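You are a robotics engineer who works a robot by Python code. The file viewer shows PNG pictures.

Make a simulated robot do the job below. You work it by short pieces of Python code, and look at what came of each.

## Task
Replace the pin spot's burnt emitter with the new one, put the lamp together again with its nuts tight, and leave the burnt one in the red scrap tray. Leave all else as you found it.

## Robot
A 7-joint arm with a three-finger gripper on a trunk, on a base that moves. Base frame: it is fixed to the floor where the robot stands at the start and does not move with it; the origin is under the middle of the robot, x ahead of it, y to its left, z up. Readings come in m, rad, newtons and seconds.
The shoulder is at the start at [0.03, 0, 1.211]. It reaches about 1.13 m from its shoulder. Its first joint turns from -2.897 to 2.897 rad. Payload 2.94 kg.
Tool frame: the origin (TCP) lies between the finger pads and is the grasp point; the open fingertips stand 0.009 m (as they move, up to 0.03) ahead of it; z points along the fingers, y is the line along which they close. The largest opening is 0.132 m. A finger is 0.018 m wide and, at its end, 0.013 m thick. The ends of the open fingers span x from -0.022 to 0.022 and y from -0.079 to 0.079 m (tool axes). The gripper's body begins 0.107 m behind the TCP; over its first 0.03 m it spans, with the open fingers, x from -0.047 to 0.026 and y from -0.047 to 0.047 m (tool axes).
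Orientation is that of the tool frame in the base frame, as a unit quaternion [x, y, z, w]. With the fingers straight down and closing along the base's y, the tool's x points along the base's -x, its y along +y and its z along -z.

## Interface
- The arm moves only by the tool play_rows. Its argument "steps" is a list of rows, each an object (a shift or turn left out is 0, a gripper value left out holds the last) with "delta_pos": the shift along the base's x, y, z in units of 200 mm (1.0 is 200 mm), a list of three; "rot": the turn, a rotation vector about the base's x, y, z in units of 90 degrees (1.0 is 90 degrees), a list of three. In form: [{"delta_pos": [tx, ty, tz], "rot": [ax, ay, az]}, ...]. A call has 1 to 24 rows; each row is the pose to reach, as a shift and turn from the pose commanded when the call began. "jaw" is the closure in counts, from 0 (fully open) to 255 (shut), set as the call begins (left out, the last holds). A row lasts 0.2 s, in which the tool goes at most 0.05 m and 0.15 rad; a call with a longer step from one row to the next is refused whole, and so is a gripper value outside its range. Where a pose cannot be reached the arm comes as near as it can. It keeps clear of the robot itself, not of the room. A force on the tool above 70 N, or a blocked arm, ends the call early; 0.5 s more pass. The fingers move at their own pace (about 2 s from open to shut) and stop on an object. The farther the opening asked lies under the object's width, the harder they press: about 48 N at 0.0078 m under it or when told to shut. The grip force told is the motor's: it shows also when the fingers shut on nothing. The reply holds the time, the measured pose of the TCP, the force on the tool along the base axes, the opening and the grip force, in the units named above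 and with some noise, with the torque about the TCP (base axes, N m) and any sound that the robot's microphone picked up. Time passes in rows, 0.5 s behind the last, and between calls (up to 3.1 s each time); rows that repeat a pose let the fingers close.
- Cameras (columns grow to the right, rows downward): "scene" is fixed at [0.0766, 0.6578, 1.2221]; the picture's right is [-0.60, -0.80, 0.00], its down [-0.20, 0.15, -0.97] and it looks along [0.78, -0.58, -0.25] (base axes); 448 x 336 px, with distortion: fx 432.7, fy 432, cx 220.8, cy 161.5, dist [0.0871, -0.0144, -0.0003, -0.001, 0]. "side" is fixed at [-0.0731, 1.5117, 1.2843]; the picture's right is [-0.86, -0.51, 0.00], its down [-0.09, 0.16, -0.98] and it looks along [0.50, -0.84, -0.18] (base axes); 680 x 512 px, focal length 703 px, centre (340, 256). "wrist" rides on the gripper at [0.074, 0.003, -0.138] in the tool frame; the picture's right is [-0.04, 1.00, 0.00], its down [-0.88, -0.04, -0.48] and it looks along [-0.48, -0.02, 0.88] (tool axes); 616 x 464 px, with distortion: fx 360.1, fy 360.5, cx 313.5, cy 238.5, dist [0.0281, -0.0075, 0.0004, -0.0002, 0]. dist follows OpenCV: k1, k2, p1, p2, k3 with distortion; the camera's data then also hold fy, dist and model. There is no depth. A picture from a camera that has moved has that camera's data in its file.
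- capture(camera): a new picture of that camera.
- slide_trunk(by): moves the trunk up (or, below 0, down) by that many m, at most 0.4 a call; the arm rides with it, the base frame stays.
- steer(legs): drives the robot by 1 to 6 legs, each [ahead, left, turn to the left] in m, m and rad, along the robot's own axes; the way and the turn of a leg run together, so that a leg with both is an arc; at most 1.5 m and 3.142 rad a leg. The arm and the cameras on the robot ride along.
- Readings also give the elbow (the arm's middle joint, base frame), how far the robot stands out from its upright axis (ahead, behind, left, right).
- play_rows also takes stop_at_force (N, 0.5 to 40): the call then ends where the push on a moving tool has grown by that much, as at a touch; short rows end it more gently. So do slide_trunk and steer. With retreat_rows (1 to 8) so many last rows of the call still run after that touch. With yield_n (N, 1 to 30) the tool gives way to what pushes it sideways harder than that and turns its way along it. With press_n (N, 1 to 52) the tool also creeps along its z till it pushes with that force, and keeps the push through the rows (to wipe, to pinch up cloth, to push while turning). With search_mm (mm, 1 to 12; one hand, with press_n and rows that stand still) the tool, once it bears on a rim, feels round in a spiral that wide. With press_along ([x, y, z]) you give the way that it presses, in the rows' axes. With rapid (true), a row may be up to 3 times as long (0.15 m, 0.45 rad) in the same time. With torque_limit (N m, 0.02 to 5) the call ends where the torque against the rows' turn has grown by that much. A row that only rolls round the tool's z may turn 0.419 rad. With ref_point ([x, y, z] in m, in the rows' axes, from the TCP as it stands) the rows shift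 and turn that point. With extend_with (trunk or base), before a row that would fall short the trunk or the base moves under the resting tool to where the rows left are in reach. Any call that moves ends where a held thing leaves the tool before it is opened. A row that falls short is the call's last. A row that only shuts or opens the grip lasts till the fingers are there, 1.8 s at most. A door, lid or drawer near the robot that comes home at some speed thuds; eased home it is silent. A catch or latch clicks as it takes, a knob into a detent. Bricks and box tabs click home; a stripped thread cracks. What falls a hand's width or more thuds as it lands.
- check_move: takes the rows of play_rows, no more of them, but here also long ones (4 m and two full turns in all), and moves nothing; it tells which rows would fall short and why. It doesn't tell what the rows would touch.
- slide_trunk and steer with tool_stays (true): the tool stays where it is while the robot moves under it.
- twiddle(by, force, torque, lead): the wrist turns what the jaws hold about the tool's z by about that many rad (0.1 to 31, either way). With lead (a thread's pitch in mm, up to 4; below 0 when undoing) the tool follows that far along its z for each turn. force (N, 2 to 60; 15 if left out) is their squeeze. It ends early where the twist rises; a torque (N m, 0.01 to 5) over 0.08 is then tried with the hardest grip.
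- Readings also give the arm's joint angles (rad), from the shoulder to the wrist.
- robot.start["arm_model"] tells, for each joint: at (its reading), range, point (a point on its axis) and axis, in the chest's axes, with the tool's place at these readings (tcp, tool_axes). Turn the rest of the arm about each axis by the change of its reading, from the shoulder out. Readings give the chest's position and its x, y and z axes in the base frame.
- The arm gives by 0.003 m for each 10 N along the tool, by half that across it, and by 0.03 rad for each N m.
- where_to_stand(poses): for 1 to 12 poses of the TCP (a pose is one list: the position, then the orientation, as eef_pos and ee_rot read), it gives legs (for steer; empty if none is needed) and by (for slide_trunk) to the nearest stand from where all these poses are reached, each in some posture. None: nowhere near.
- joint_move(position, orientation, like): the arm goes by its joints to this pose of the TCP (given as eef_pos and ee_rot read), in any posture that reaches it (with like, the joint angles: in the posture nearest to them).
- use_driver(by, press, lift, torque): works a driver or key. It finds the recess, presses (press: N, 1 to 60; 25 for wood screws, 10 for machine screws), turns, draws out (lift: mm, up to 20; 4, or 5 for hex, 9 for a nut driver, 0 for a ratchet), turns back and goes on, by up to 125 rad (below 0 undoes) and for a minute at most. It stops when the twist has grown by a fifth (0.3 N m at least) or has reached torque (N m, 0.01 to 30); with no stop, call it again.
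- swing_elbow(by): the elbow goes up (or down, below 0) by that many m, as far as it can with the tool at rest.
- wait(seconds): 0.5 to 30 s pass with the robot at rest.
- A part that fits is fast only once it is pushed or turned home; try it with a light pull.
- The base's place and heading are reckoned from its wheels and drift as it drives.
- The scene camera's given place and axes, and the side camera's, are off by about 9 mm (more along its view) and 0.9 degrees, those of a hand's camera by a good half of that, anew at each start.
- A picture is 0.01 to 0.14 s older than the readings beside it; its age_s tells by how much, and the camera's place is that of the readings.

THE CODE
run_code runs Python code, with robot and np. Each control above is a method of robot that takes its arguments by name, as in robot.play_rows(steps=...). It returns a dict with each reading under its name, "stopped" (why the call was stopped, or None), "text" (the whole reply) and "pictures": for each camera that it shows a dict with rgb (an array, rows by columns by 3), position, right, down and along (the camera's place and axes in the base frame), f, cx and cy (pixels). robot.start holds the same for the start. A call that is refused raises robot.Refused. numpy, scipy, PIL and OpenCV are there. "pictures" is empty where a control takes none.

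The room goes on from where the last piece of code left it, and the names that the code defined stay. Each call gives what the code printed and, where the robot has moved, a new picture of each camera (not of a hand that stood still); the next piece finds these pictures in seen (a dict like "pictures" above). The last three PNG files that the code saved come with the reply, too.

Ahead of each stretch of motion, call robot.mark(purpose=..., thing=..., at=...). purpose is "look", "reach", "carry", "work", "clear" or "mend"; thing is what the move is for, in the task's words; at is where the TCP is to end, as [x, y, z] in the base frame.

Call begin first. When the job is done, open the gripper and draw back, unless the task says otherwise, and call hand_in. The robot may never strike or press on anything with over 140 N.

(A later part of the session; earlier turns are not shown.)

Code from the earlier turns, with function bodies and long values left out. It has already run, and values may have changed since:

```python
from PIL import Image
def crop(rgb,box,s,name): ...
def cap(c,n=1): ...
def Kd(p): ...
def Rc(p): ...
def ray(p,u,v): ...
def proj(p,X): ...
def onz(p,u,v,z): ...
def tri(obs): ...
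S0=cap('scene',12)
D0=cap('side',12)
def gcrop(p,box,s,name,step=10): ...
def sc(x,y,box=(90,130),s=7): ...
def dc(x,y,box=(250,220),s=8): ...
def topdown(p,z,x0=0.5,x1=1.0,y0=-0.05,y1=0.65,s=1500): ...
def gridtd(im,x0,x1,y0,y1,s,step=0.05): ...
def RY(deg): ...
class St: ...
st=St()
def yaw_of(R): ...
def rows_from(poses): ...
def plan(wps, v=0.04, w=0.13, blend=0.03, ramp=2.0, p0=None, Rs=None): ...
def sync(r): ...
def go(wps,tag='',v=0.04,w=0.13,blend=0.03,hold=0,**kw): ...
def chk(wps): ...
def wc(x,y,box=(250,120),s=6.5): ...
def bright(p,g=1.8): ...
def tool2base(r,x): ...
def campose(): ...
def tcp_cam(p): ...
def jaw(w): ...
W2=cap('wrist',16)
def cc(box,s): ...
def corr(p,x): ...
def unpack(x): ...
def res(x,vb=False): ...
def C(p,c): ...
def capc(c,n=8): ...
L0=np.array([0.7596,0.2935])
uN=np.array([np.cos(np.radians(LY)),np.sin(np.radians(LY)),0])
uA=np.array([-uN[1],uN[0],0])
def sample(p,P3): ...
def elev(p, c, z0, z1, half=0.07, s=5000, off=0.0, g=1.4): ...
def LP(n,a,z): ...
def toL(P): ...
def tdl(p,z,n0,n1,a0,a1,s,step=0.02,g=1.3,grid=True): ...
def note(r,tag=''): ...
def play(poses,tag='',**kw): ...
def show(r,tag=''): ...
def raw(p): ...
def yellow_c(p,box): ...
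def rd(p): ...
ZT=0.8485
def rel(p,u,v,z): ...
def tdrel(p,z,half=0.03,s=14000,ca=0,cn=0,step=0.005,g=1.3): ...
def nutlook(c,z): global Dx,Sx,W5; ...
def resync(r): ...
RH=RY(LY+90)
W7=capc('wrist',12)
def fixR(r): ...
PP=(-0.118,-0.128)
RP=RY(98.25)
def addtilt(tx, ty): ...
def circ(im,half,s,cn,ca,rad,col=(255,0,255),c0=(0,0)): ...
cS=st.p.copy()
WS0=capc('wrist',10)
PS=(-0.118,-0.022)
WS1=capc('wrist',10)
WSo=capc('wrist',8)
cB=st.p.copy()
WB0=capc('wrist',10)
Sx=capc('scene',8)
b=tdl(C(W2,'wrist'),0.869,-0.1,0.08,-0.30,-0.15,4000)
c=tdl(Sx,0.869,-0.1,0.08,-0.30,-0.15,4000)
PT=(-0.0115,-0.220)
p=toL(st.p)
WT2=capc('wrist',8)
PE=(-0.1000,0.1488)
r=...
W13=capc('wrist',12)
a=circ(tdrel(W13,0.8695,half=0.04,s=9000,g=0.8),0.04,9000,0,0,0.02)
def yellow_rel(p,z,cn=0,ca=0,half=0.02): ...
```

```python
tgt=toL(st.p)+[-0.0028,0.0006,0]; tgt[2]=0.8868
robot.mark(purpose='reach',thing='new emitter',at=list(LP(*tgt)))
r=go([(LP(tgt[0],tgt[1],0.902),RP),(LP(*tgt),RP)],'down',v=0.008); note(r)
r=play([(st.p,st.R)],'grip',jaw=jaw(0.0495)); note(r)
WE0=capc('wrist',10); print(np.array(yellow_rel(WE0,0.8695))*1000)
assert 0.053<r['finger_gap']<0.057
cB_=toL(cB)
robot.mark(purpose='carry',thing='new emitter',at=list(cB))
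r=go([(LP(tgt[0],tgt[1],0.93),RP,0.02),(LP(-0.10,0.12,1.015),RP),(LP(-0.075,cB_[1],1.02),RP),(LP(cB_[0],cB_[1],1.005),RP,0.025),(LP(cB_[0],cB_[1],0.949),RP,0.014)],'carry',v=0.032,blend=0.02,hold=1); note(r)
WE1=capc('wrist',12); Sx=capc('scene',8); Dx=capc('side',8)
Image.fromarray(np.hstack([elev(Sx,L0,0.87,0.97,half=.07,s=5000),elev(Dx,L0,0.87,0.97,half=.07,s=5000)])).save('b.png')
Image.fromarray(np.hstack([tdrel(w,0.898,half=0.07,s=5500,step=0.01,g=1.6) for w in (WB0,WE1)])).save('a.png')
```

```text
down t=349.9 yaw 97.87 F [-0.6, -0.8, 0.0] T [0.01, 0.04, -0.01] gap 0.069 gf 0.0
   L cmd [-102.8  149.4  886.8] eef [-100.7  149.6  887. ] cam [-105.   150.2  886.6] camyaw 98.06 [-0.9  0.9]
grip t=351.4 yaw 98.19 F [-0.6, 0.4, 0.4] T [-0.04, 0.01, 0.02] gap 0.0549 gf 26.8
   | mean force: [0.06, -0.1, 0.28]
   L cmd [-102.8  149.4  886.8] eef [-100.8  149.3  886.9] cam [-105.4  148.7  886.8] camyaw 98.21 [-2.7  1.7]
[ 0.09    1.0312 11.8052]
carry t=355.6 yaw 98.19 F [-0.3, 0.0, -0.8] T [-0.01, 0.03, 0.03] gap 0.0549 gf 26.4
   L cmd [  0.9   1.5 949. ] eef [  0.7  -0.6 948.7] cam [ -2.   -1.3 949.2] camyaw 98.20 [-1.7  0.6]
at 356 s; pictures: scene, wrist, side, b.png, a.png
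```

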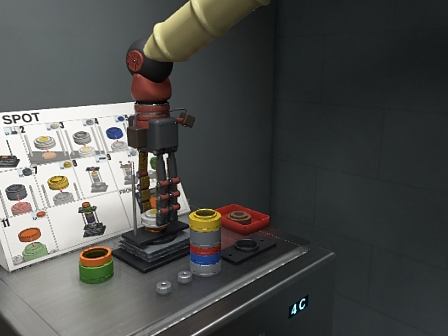

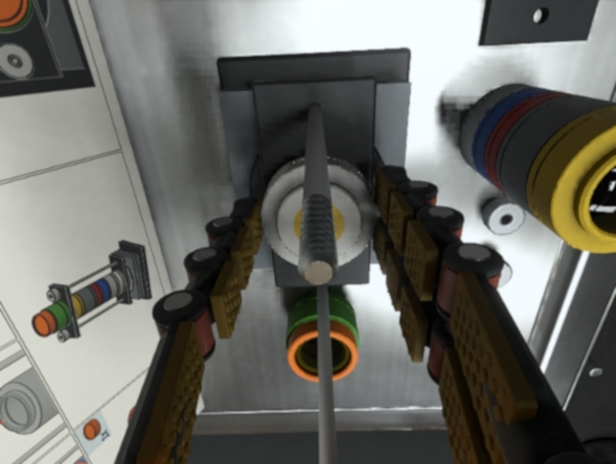

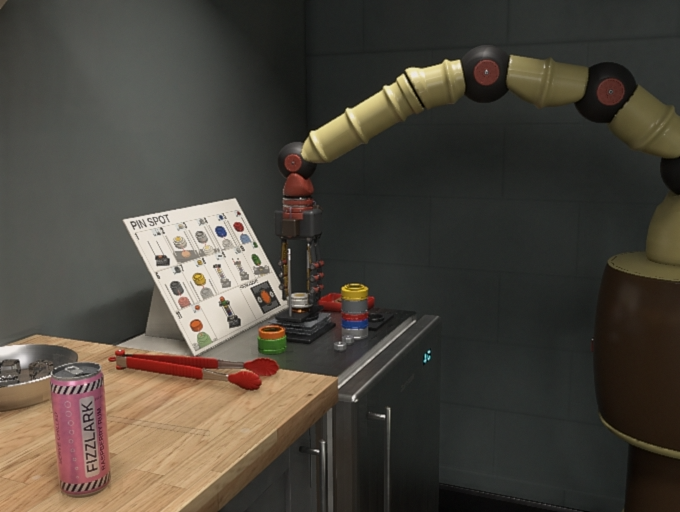

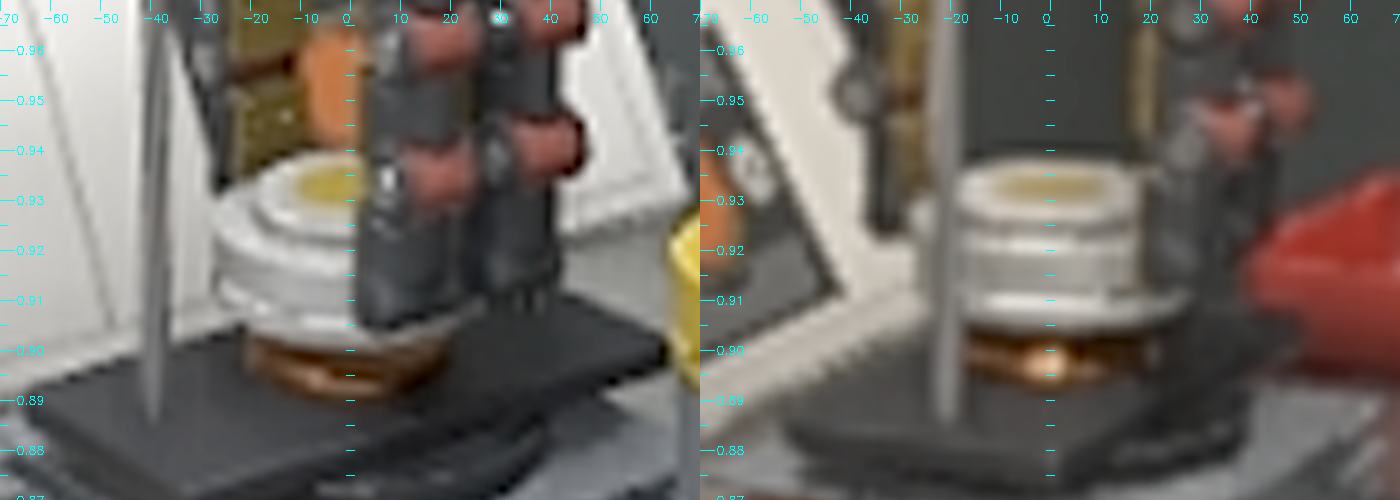

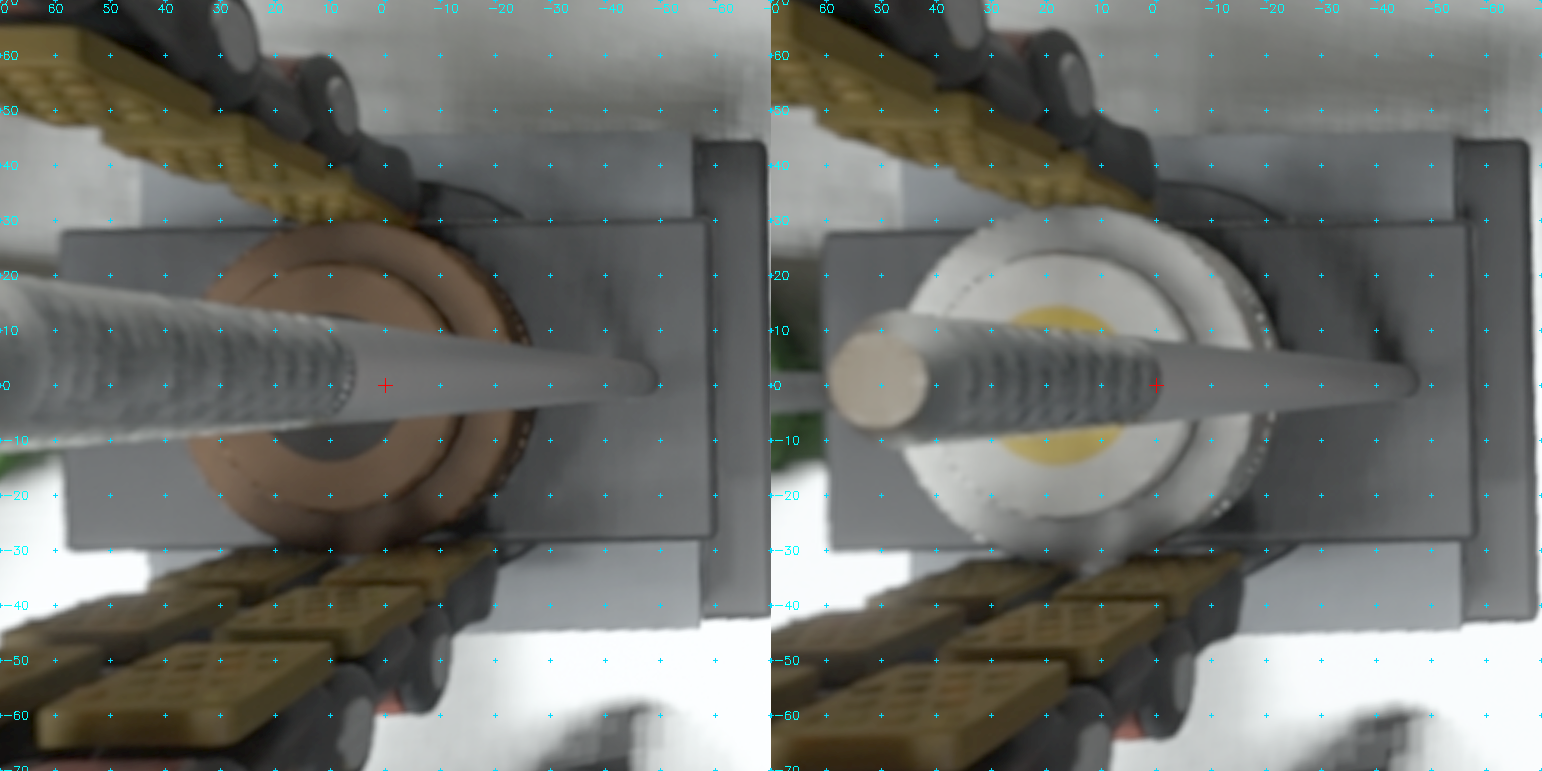

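```python
tgt=toL(st.p)+[-0.0002,0.0005,0]
r=go([(LP(tgt[0],tgt[1],0.944),RP),(LP(tgt[0],tgt[1],0.932),RP)],'seat',v=0.002,blend=0.002,stop_at_force=5); note(r)
WE2=capc('wrist',12); Sx=capc('scene',8); Dx=capc('side',8)
Image.fromarray(np.vstack([np.hstack([elev(p_,L0,0.88,0.94,half=.05,s=7000) for p_ in ps]) for ps in ((Sx,Dx),(C(S0,'scene'),C(D0,'side')))])).save('b.png')
Image.fromarray(np.hstack([tdrel(w,0.898,half=0.07,s=5500,step=0.01,g=1.6) for w in (WB0,WE2)])).save('a.png')
```

```text
seat t=358.1 yaw 98.11 F [0.4, -1.8, -1.9] T [-0.07, 0.01, 0.02] gap 0.0549 gf 26.6
   | stopped in row 10: the force on the tool changed by as much as was asked; the commanded pose now lies on the row's line, as far along as the tool got
   L cmd [  0.7   2.  938.4] eef [  0.5  -0.1 938.5] cam [ -1.8   1.2 938.4] camyaw 98.22 [-4.2 -2. ]
at 358 s; pictures: scene, wrist, side, b.png, a.png
```

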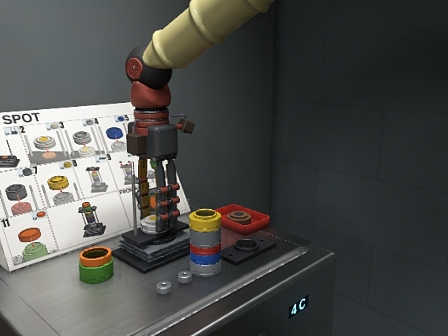

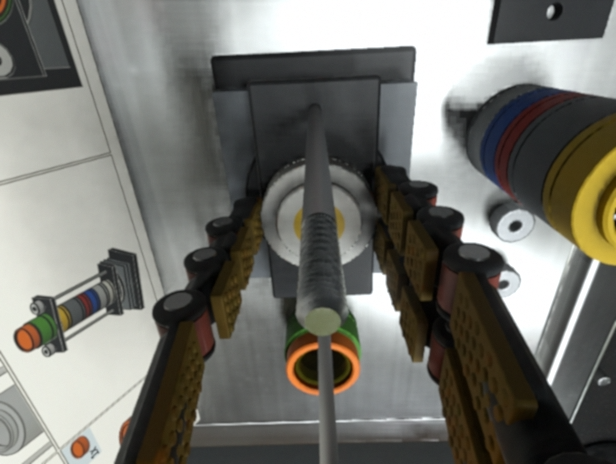

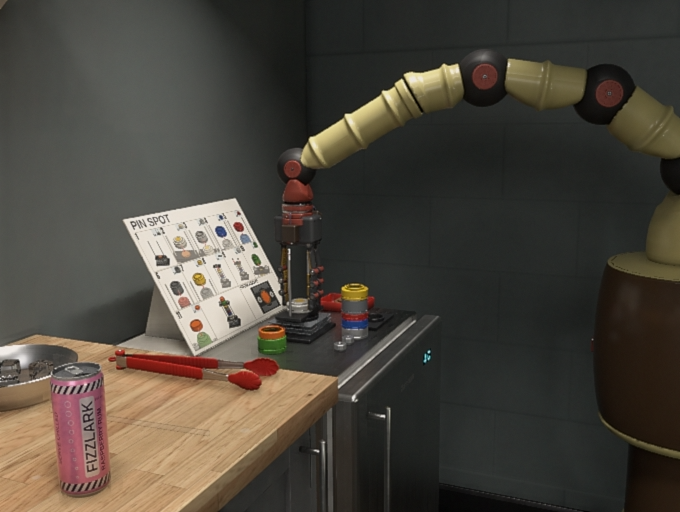

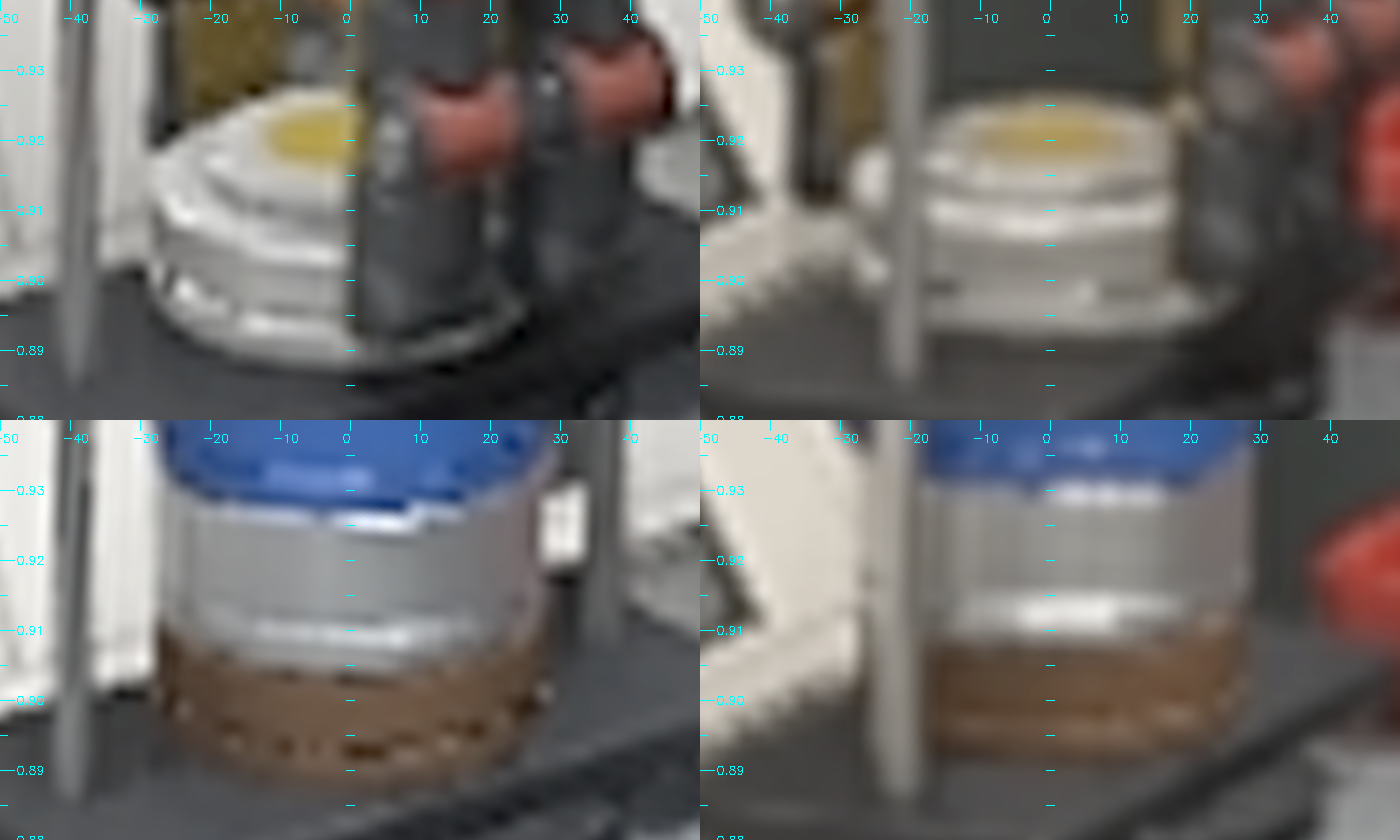

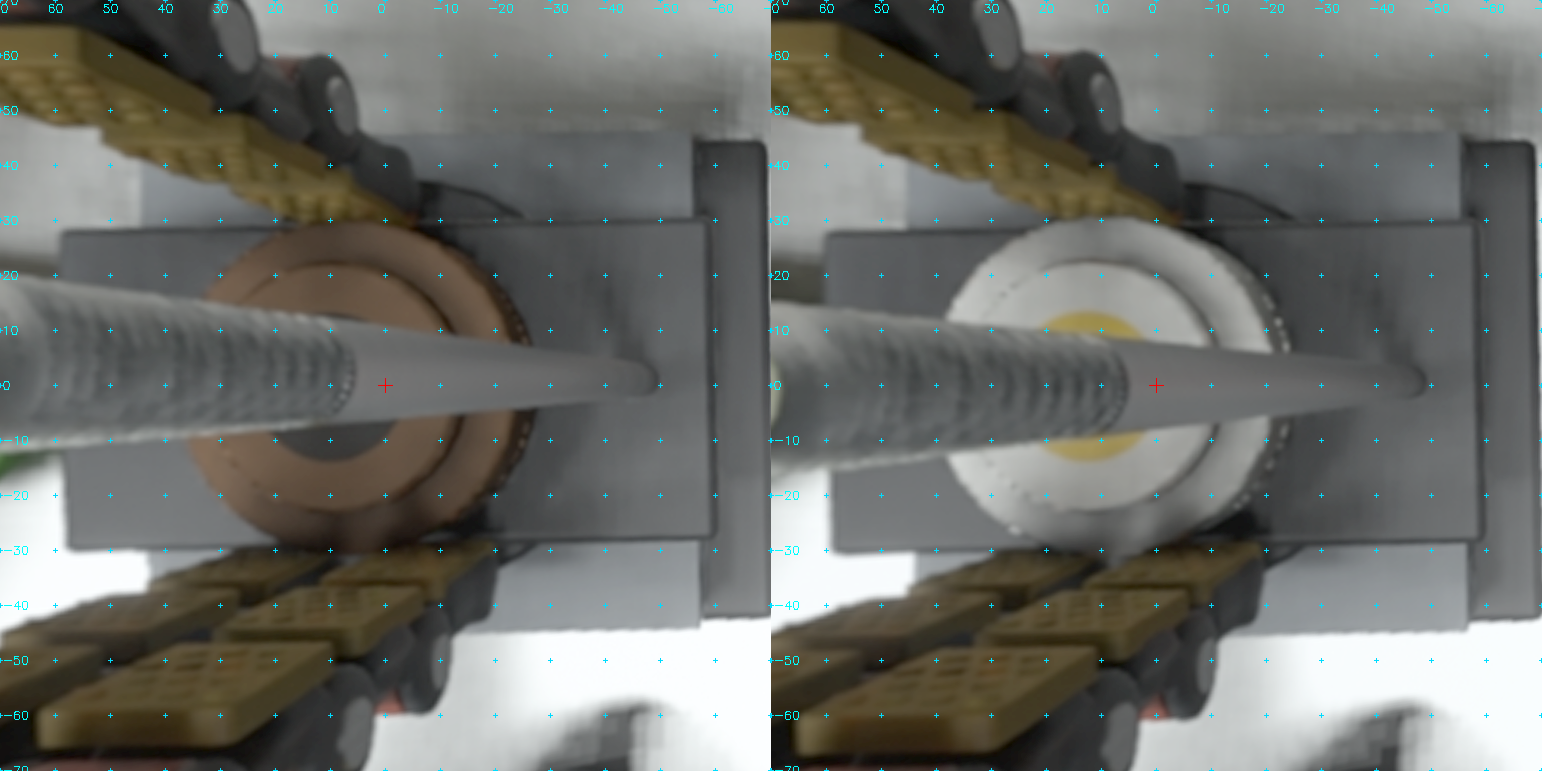

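```python
tgt=toL(st.p)+[0,-0.0005,0]
robot.mark(purpose='work',thing='new emitter',at=list(LP(tgt[0],tgt[1],0.936)))
r=play([(LP(tgt[0],tgt[1],z),RP) for z in (0.9375,0.9366,0.9357,0.9348,0.9348,0.9348)],'press'); note(r)
WE3=capc('wrist',8); Sx=capc('scene',8); Dx=capc('side',8)
Image.fromarray(np.vstack([np.hstack([elev(p_,L0,0.88,0.94,half=.05,s=7000) for p_ in ps]) for ps in ((Sx,Dx),(C(S0,'scene'),C(D0,'side')))])).save('b.png')
```

```text
press t=359.3 yaw 98.11 F [1.0, -0.7, 0.6] T [-0.03, 0.02, 0.02] gap 0.0549 gf 26.4
   | mean force: [0.72, -0.61, 0.48]
   L cmd [  0.7   1.5 934.8] eef [  0.2  -0.5 936.6] cam [ -0.9   1.8 935.6] camyaw 98.26 [-2.  -0.5]
at 359 s; pictures: scene, wrist, side, b.png
```

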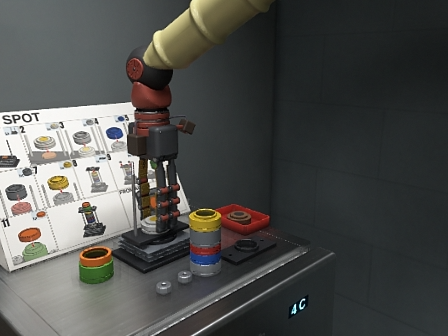

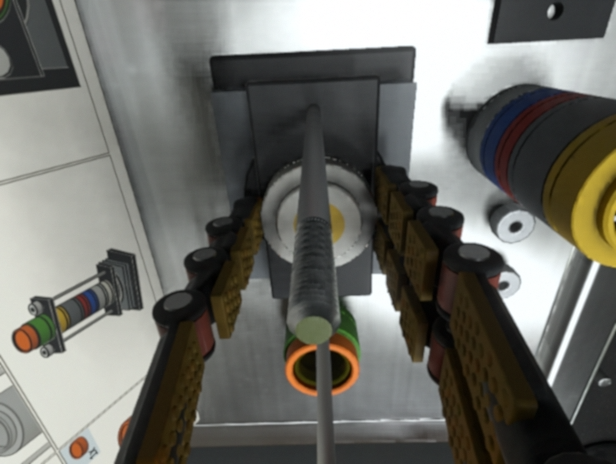

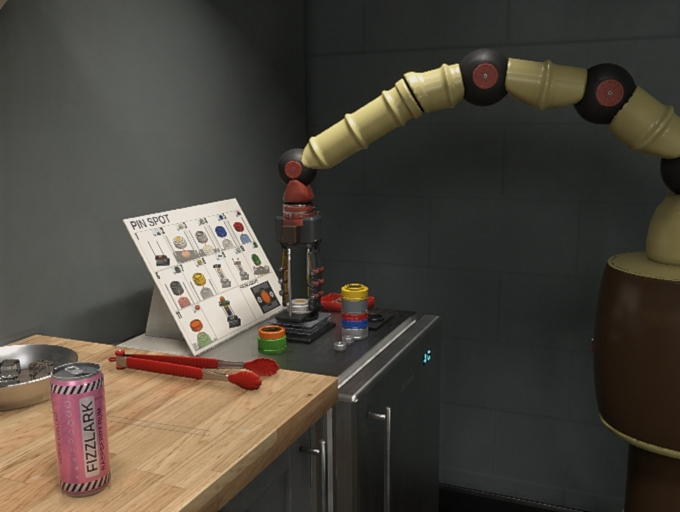

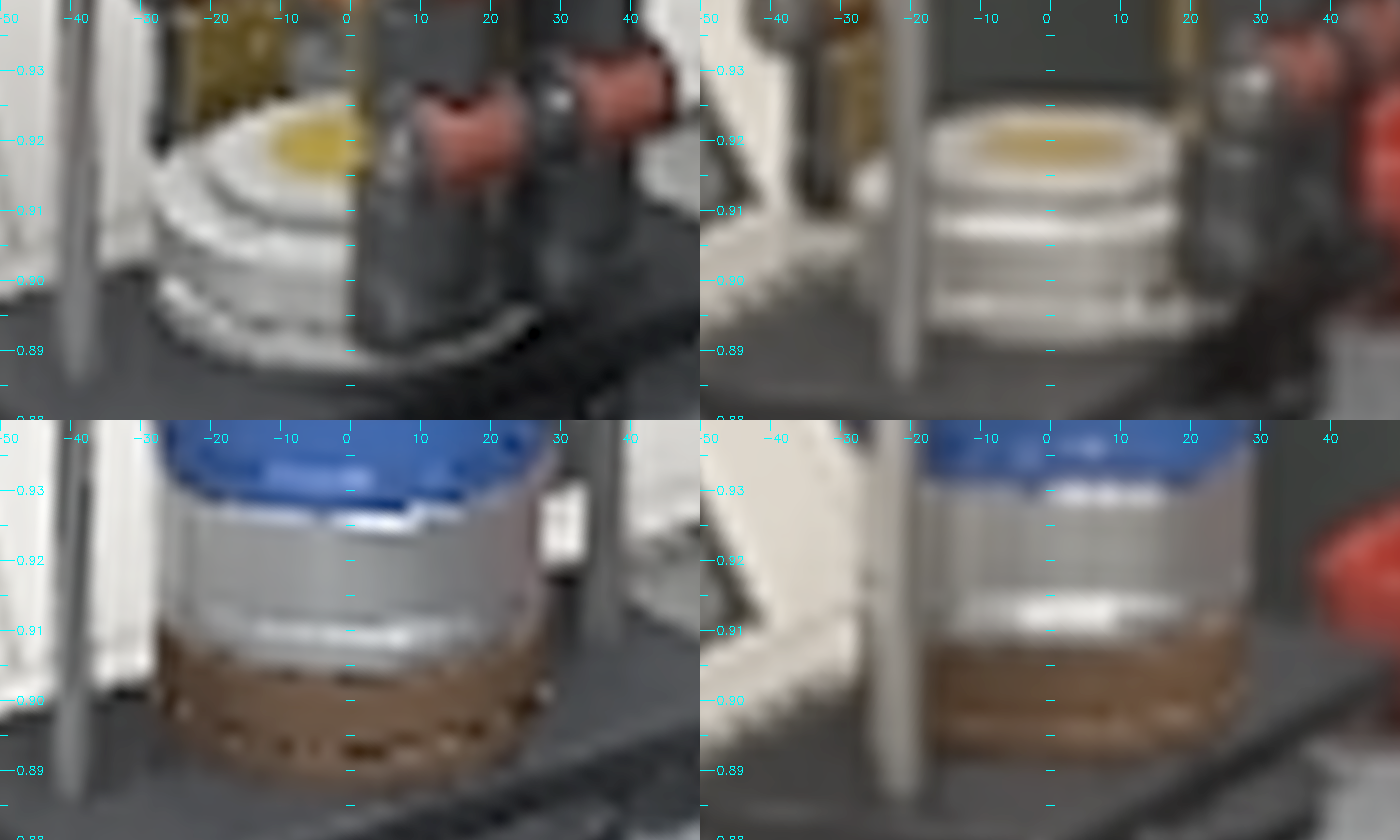

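```python
robot.mark(purpose='clear',thing='new emitter',at=list(LP(0,0.0015,1.01)))
r=play([(st.p,st.R)],'open',jaw=jaw(0.078)); note(r)
WEo=capc('wrist',10)
p=toL(st.p)
robot.mark(purpose='reach',thing='stack of five rings',at=list(LP(*PS,0.8838)))
r=go([(LP(p[0],p[1],1.008),RP),(LP(-0.07,0.0,1.015),RP),(LP(*PS,1.012),RP),(LP(*PS,0.8838),RP,0.02)],'to stack',v=0.028,blend=0.015,hold=1); note(r)
W14=capc('wrist',10)
def stackview(ws,zb):
    return np.vstack([np.hstack([circ(tdrel(w,z+0.1085,half=0.035,s=8000),0.035,8000,0,0,0.02),circ(tdrel(w,z,half=0.035,s=8000,g=1.8),0.035,8000,0,0,0.0275)]) for w,z in zip(ws,zb)])
Image.fromarray(stackview([WSo,W14],[ZT,ZT])).save('a.png')
```

```text
open t=360.4 yaw 98.11 F [0.0, -0.6, 0.0] T [-0.01, -0.01, 0.02] gap 0.0782 gf 0.4
   | mean force: [0.18, 0.11, 0.95]
   L cmd [  0.7   1.5 934.8] eef [  0.2   1.6 938.2] cam [ -3.3   1.2 935.6] camyaw 98.19 [-2.3 -2. ]
to stack t=363.9 yaw 98.28 F [-0.3, -0.4, 0.2] T [-0.03, -0.01, 0.02] gap 0.0782 gf 0.1
   L cmd [-118.   -22.   883.8] eef [-115.8  -21.   882.8] cam [-118.2  -21.3  882.7] camyaw 98.26 [ 0.5 -2. ]
at 364 s; pictures: scene, wrist, side, a.png
```

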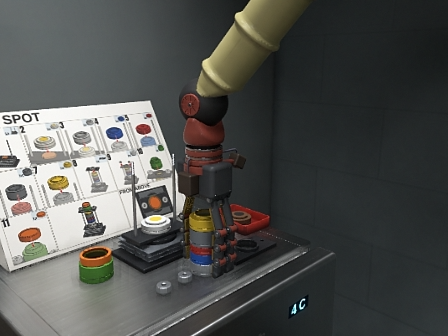

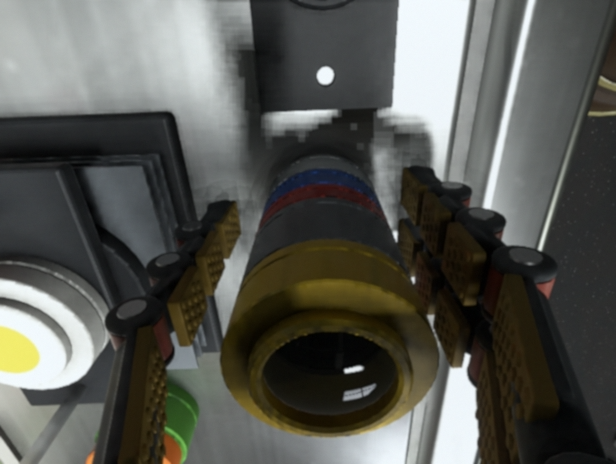

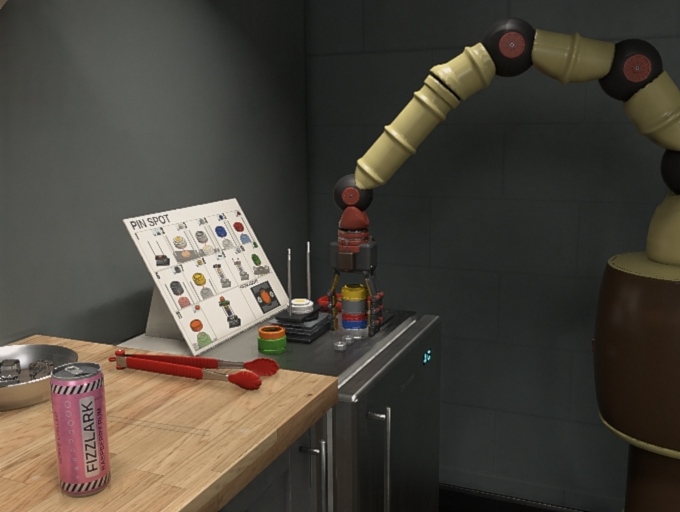

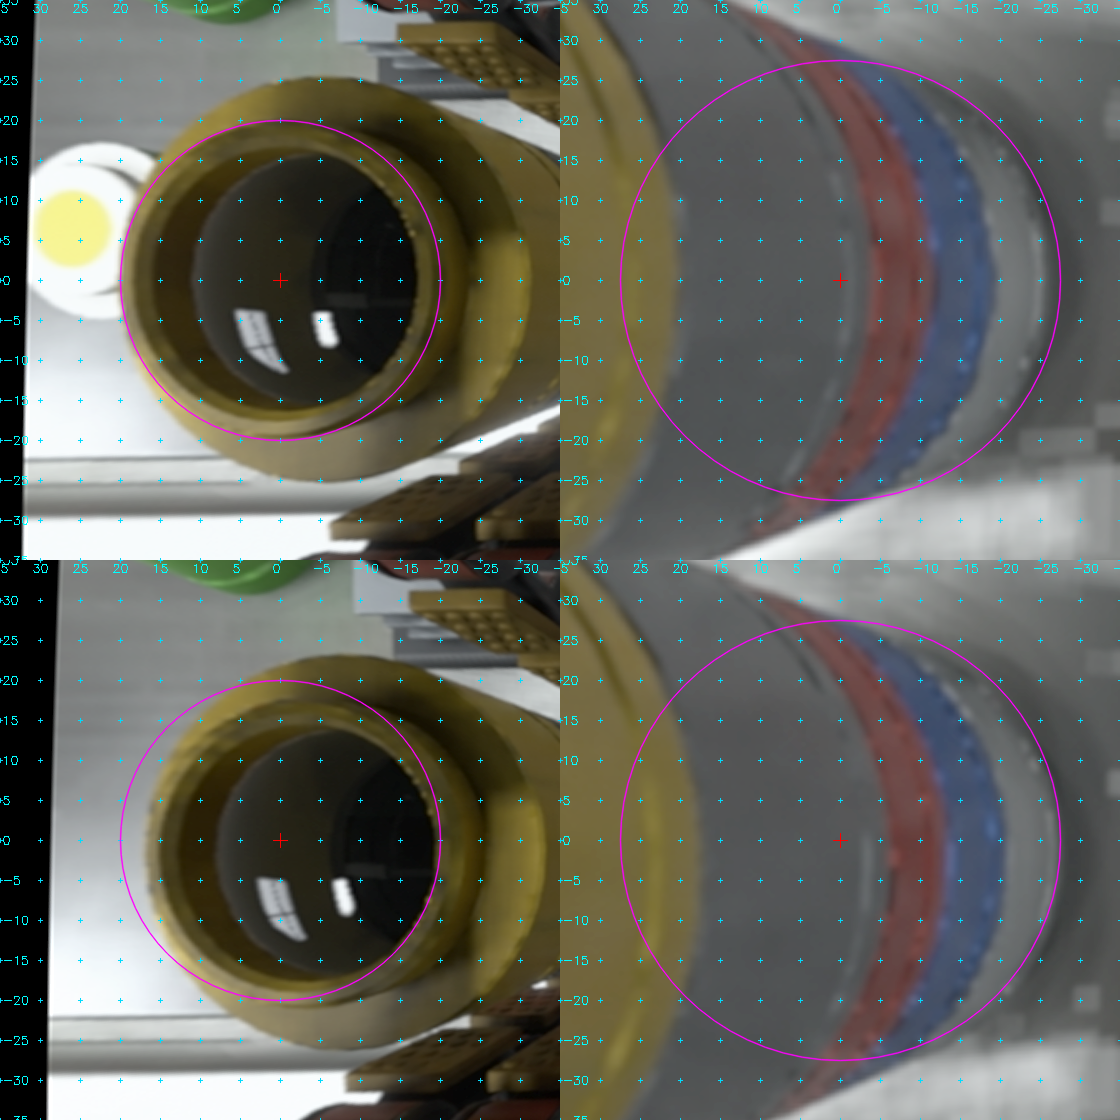

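```python
tgt=toL(st.p)+[-0.0017,-0.0004,0]
r=play([(LP(*tgt),RP)]*7,'grip',jaw=jaw(0.049)); note(r)
WS3=capc('wrist',10)
assert 0.053<r['finger_gap']<0.057
cS_=toL(cS)
robot.mark(purpose='carry',thing='stack of five rings',at=list(cS))
r=go([(LP(tgt[0],tgt[1],0.91),RP,0.012),(LP(-0.116,-0.018,0.968),RP),(LP(-0.07,cS_[1],0.975),RP),(LP(cS_[0],cS_[1],0.975),RP,0.018),(LP(cS_[0],cS_[1],0.962),RP,0.008)],'carry',v=0.022,blend=0.012,hold=2); note(r)
WS4=capc('wrist',12); Sx=capc('scene',8); Dx=capc('side',8)
Image.fromarray(np.hstack([elev(Sx,L0,0.88,1.06,half=.06,s=5000),elev(Dx,L0,0.88,1.06,half=.06,s=5000)])).save('b.png')
Image.fromarray(np.hstack([bright(w,1.5)[20:460,190:450] for w in (WS0,WS4,WS1)])).resize((780*2,880),Image.BICUBIC).save('a.png')
```

```text
grip t=365.5 yaw 98.19 F [1.4, -1.0, 0.0] T [0.04, -0.08, -0.04] gap 0.0547 gf 28.3
   | mean force: [0.69, 0.05, 0.42]
   L cmd [-119.7  -22.4  883.8] eef [-119.6  -22.3  885.9] cam [-121.8  -21.6  885.1] camyaw 98.27 [ 2.6 -1.3]
carry t=369.0 yaw 98.19 F [-0.2, -0.3, -4.5] T [-0.02, -0.01, -0.01] gap 0.0547 gf 27.8
   | mean force: [-0.03, -0.13, -4.61]
   L cmd [ -0.    0.9 962. ] eef [  0.9   0.5 963.4] cam [ -2.9   1.5 962.4] camyaw 98.26 [ 0.1 -3.5]
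at 369 s; pictures: scene, wrist, side, b.png, a.png
```

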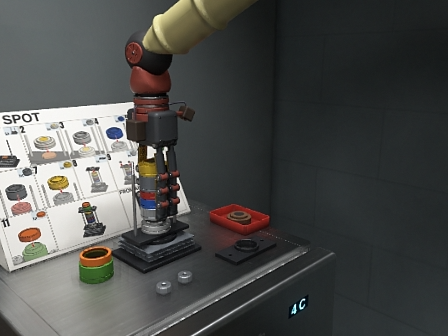

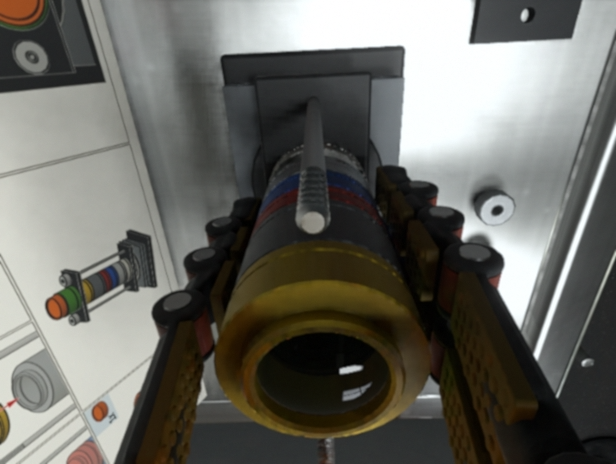

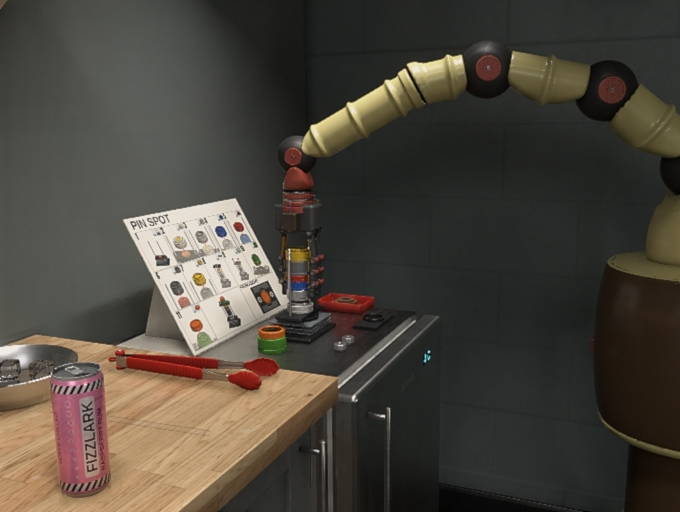

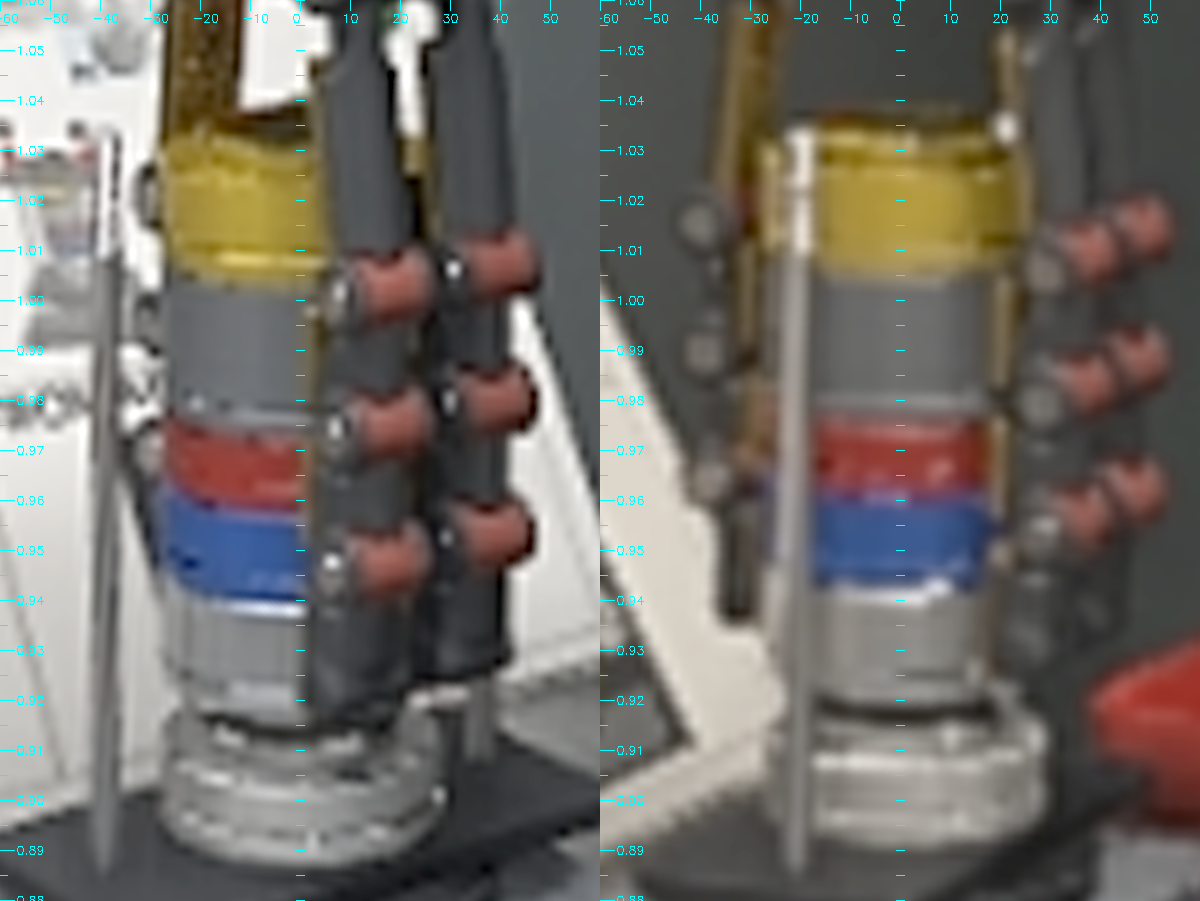

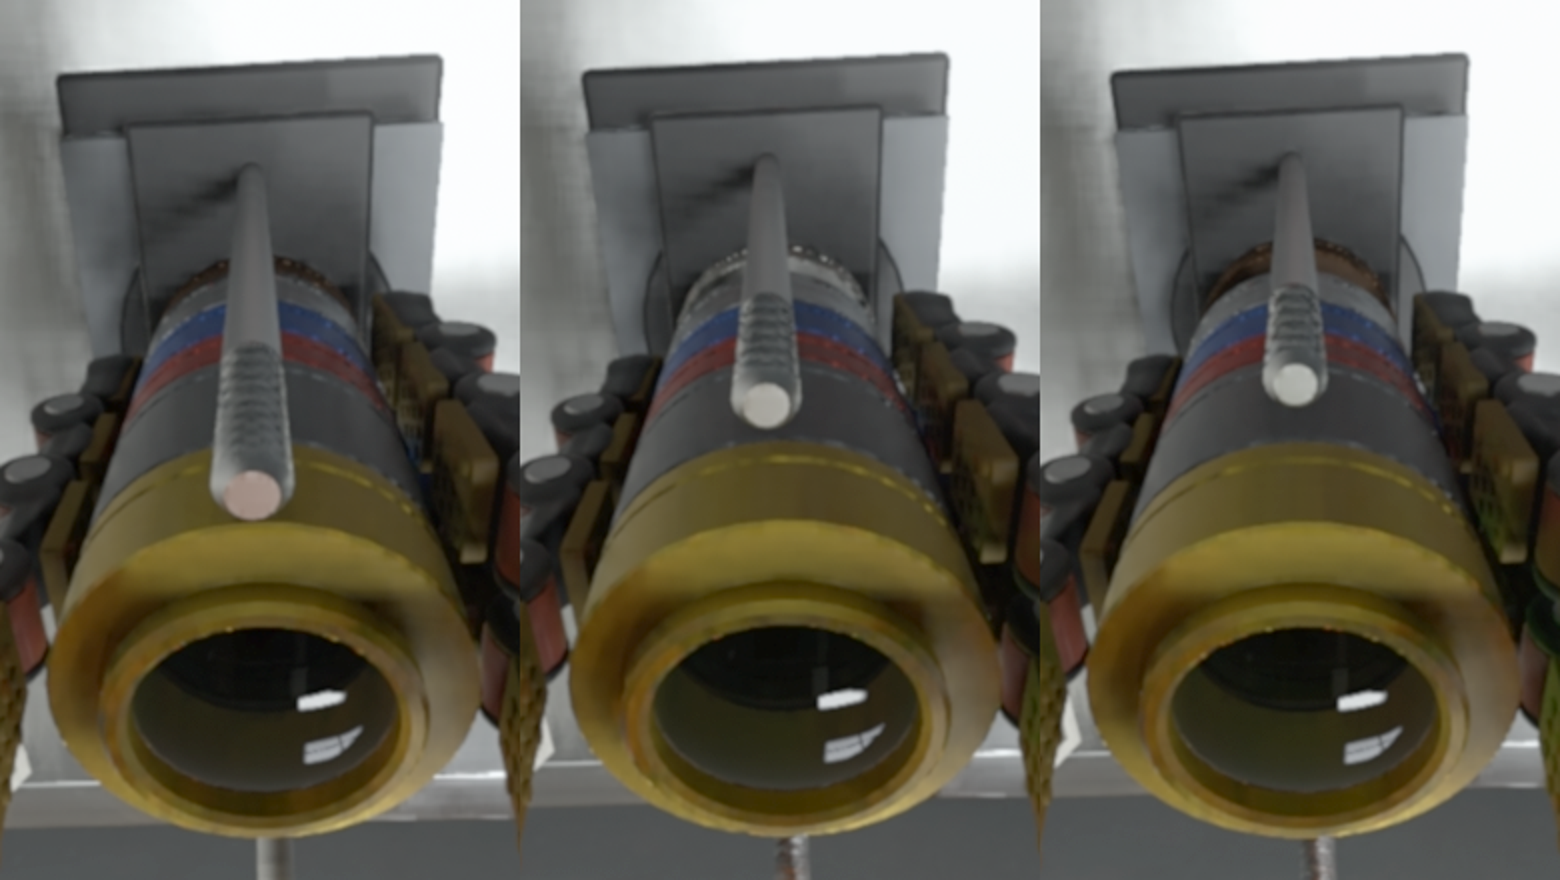

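```python
tgt=toL(st.p)+[0.0008,-0.0004,0]
r=go([(LP(tgt[0],tgt[1],0.958),RP),(LP(tgt[0],tgt[1],0.944),RP)],'seat',v=0.002,blend=0.002,stop_at_force=9); note(r)
WS5=capc('wrist',12); Sx=capc('scene',8); Dx=capc('side',8)
Image.fromarray(np.hstack([elev(p_,L0,0.88,1.04,half=.04,s=5000) for p_ in (Sx,C(S0,'scene'),Dx,C(D0,'side'))])).save('b.png')
Image.fromarray(np.hstack([bright(w,1.5)[20:460,190:450] for w in (WS0,WS5)])).resize((520*2,880),Image.BICUBIC).save('a.png')
```

```text
seat t=372.0 yaw 98.19 F [0.5, -0.3, -2.1] T [-0.03, -0.02, -0.01] gap 0.0547 gf 28.0
   | stopped in row 12: the force on the tool changed by as much as was asked; the commanded pose now lies on the row's line, as far along as the tool got
   L cmd [  0.8   0.5 950.1] eef [  1.5   1.  950.9] cam [ -2.6   2.1 949.4] camyaw 98.25 [-1.4 -0.8]
at 372 s; pictures: scene, wrist, side, b.png, a.png
```

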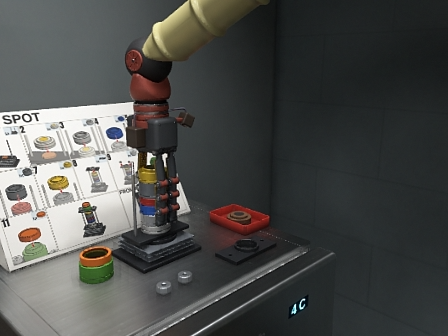

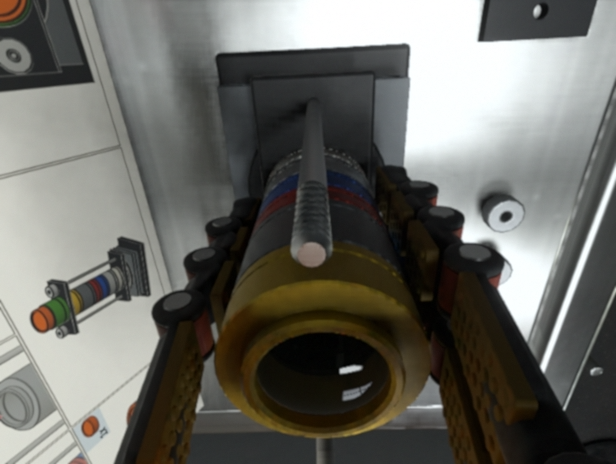

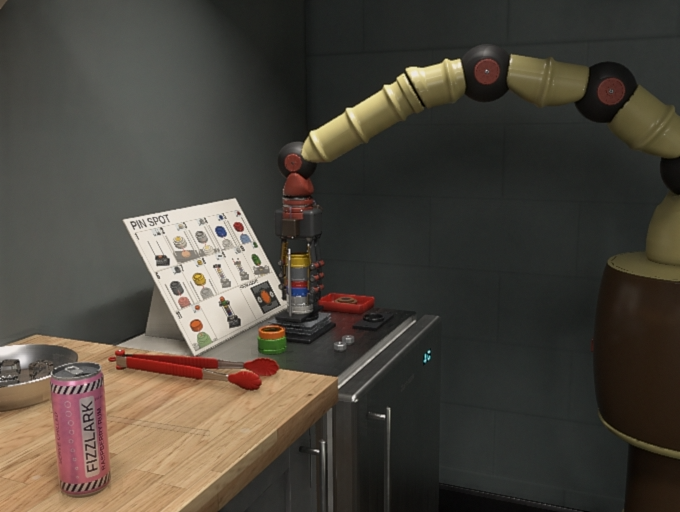

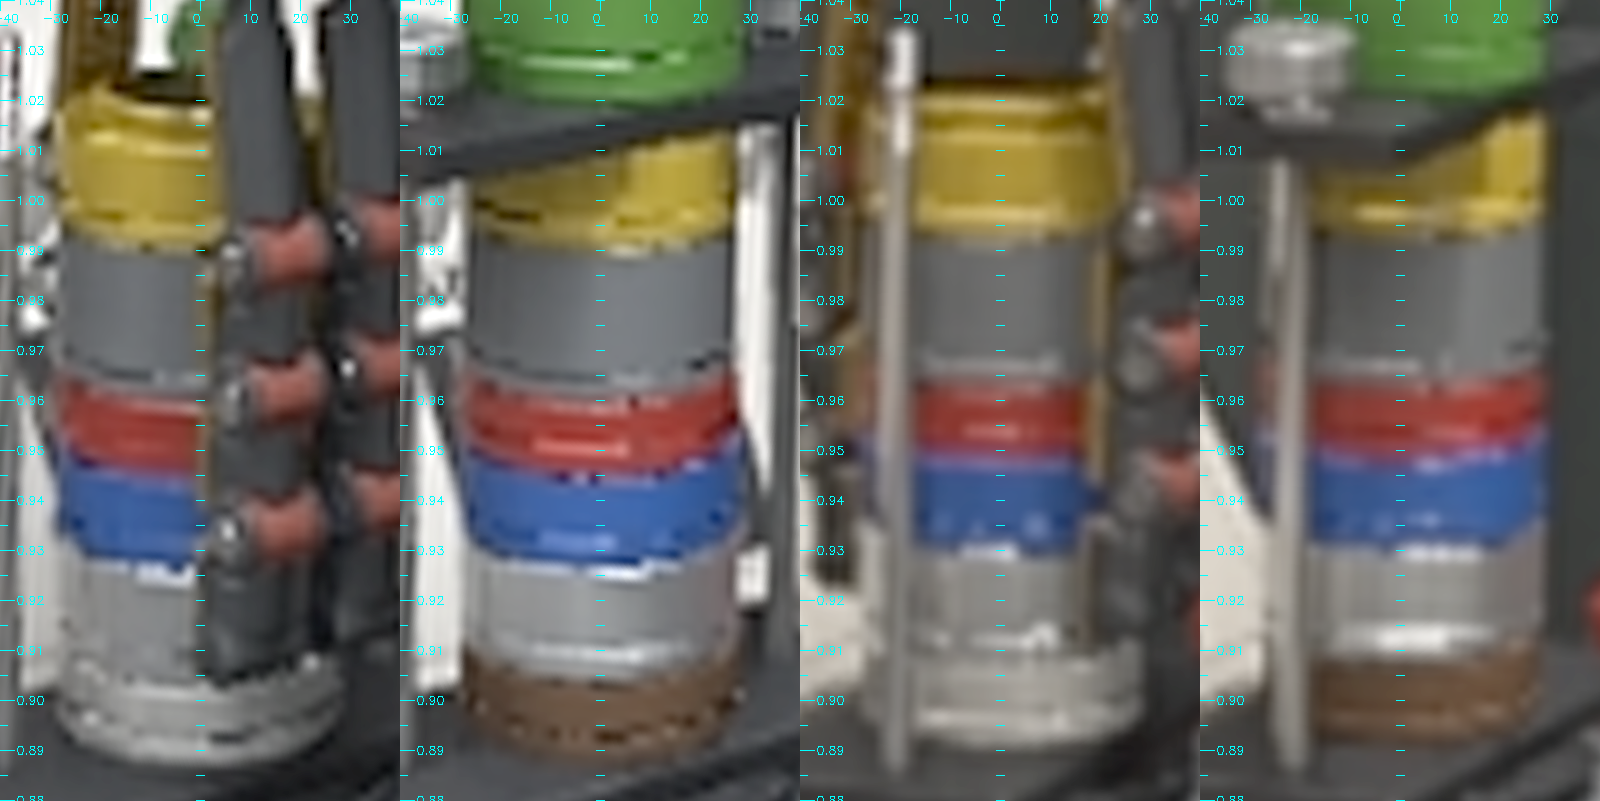

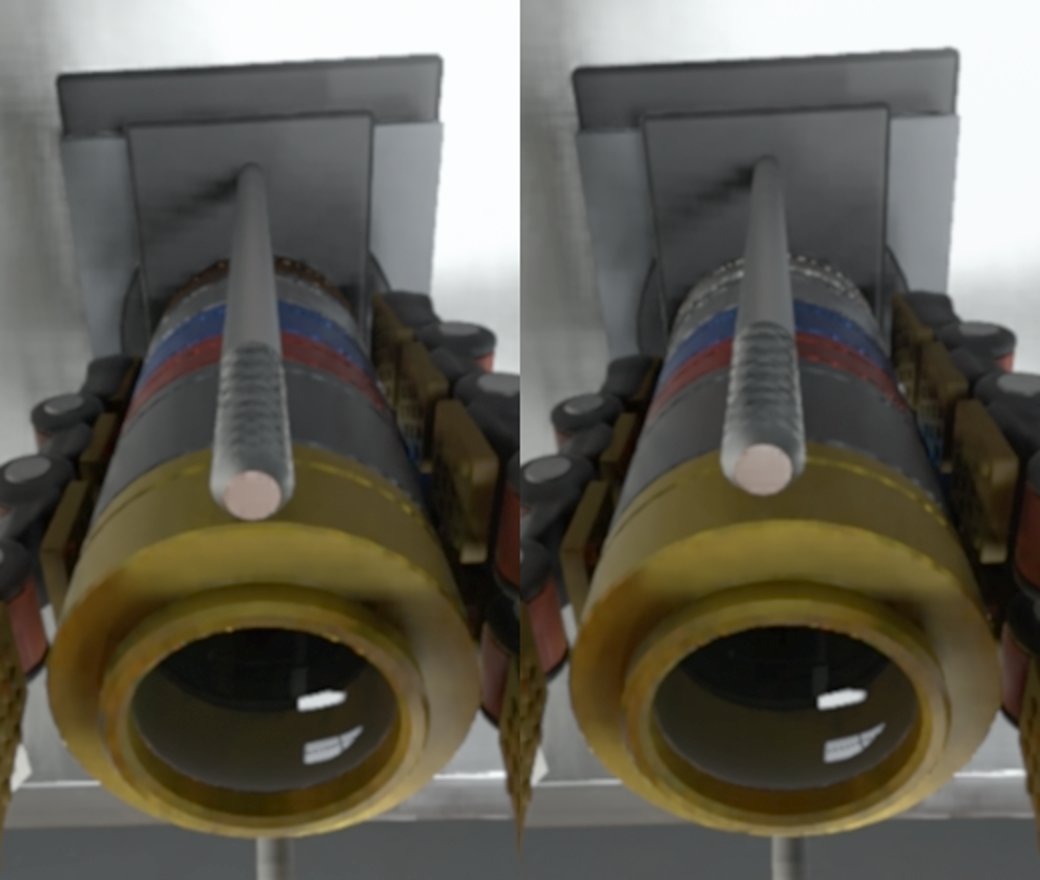

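```python
robot.mark(purpose='clear',thing='stack of five rings',at=list(LP(0,0.001,1.09)))
r=play([(st.p,st.R)],'open',jaw=jaw(0.078)); note(r)
WS6=capc('wrist',10)
p=toL(st.p)
robot.mark(purpose='reach',thing='top plate',at=list(LP(*PP,0.888)))
r=go([(LP(p[0],p[1],1.095),RP,0.026),(LP(-0.10,-0.11,1.08),RP),(LP(*PP,0.95),RP),(LP(*PP,0.895),RP,0.018)],'to plate',v=0.04,blend=0.02,hold=1); note(r)
W15=capc('wrist',12); Sx=capc('scene',8); Dx=capc('side',8)
Image.fromarray(np.hstack([elev(p_,L0,0.88,1.05,half=.05,s=5000) for p_ in (Sx,Dx)])).save('b.png')
Image.fromarray(tdrel(W15,ZT+0.007,half=0.07,s=7000,step=0.01)).save('a.png')
Image.fromarray(np.hstack([tdrel(WS6,1.023,half=0.04,s=8000),tdrel(WS6,1.0415,half=0.06,s=5333.4)[:640]])).save('c.png')
```

```text
open t=373.0 yaw 98.19 F [-0.5, 0.4, 0.7] T [-0.03, 0.02, -0.01] gap 0.0781 gf 0.3
   | mean force: [0.39, -0.3, -0.42]
   L cmd [  0.8   0.5 950.1] eef [  0.    1.9 949.3] cam [ -3.2   2.4 949.2] camyaw 98.26 [-2.9 -2. ]
to plate t=377.0 yaw 98.19 F [0.5, 0.3, 1.0] T [-0.01, -0.01, -0.01] gap 0.0785 gf 0.0
   L cmd [-118. -128.  895.] eef [-117.7 -129.5  894.3] cam [-120.5 -130.7  892.9] camyaw 98.33 [-1.8  2.8]
at 377 s; pictures: scene, wrist, side, b.png, a.png, c.png
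```

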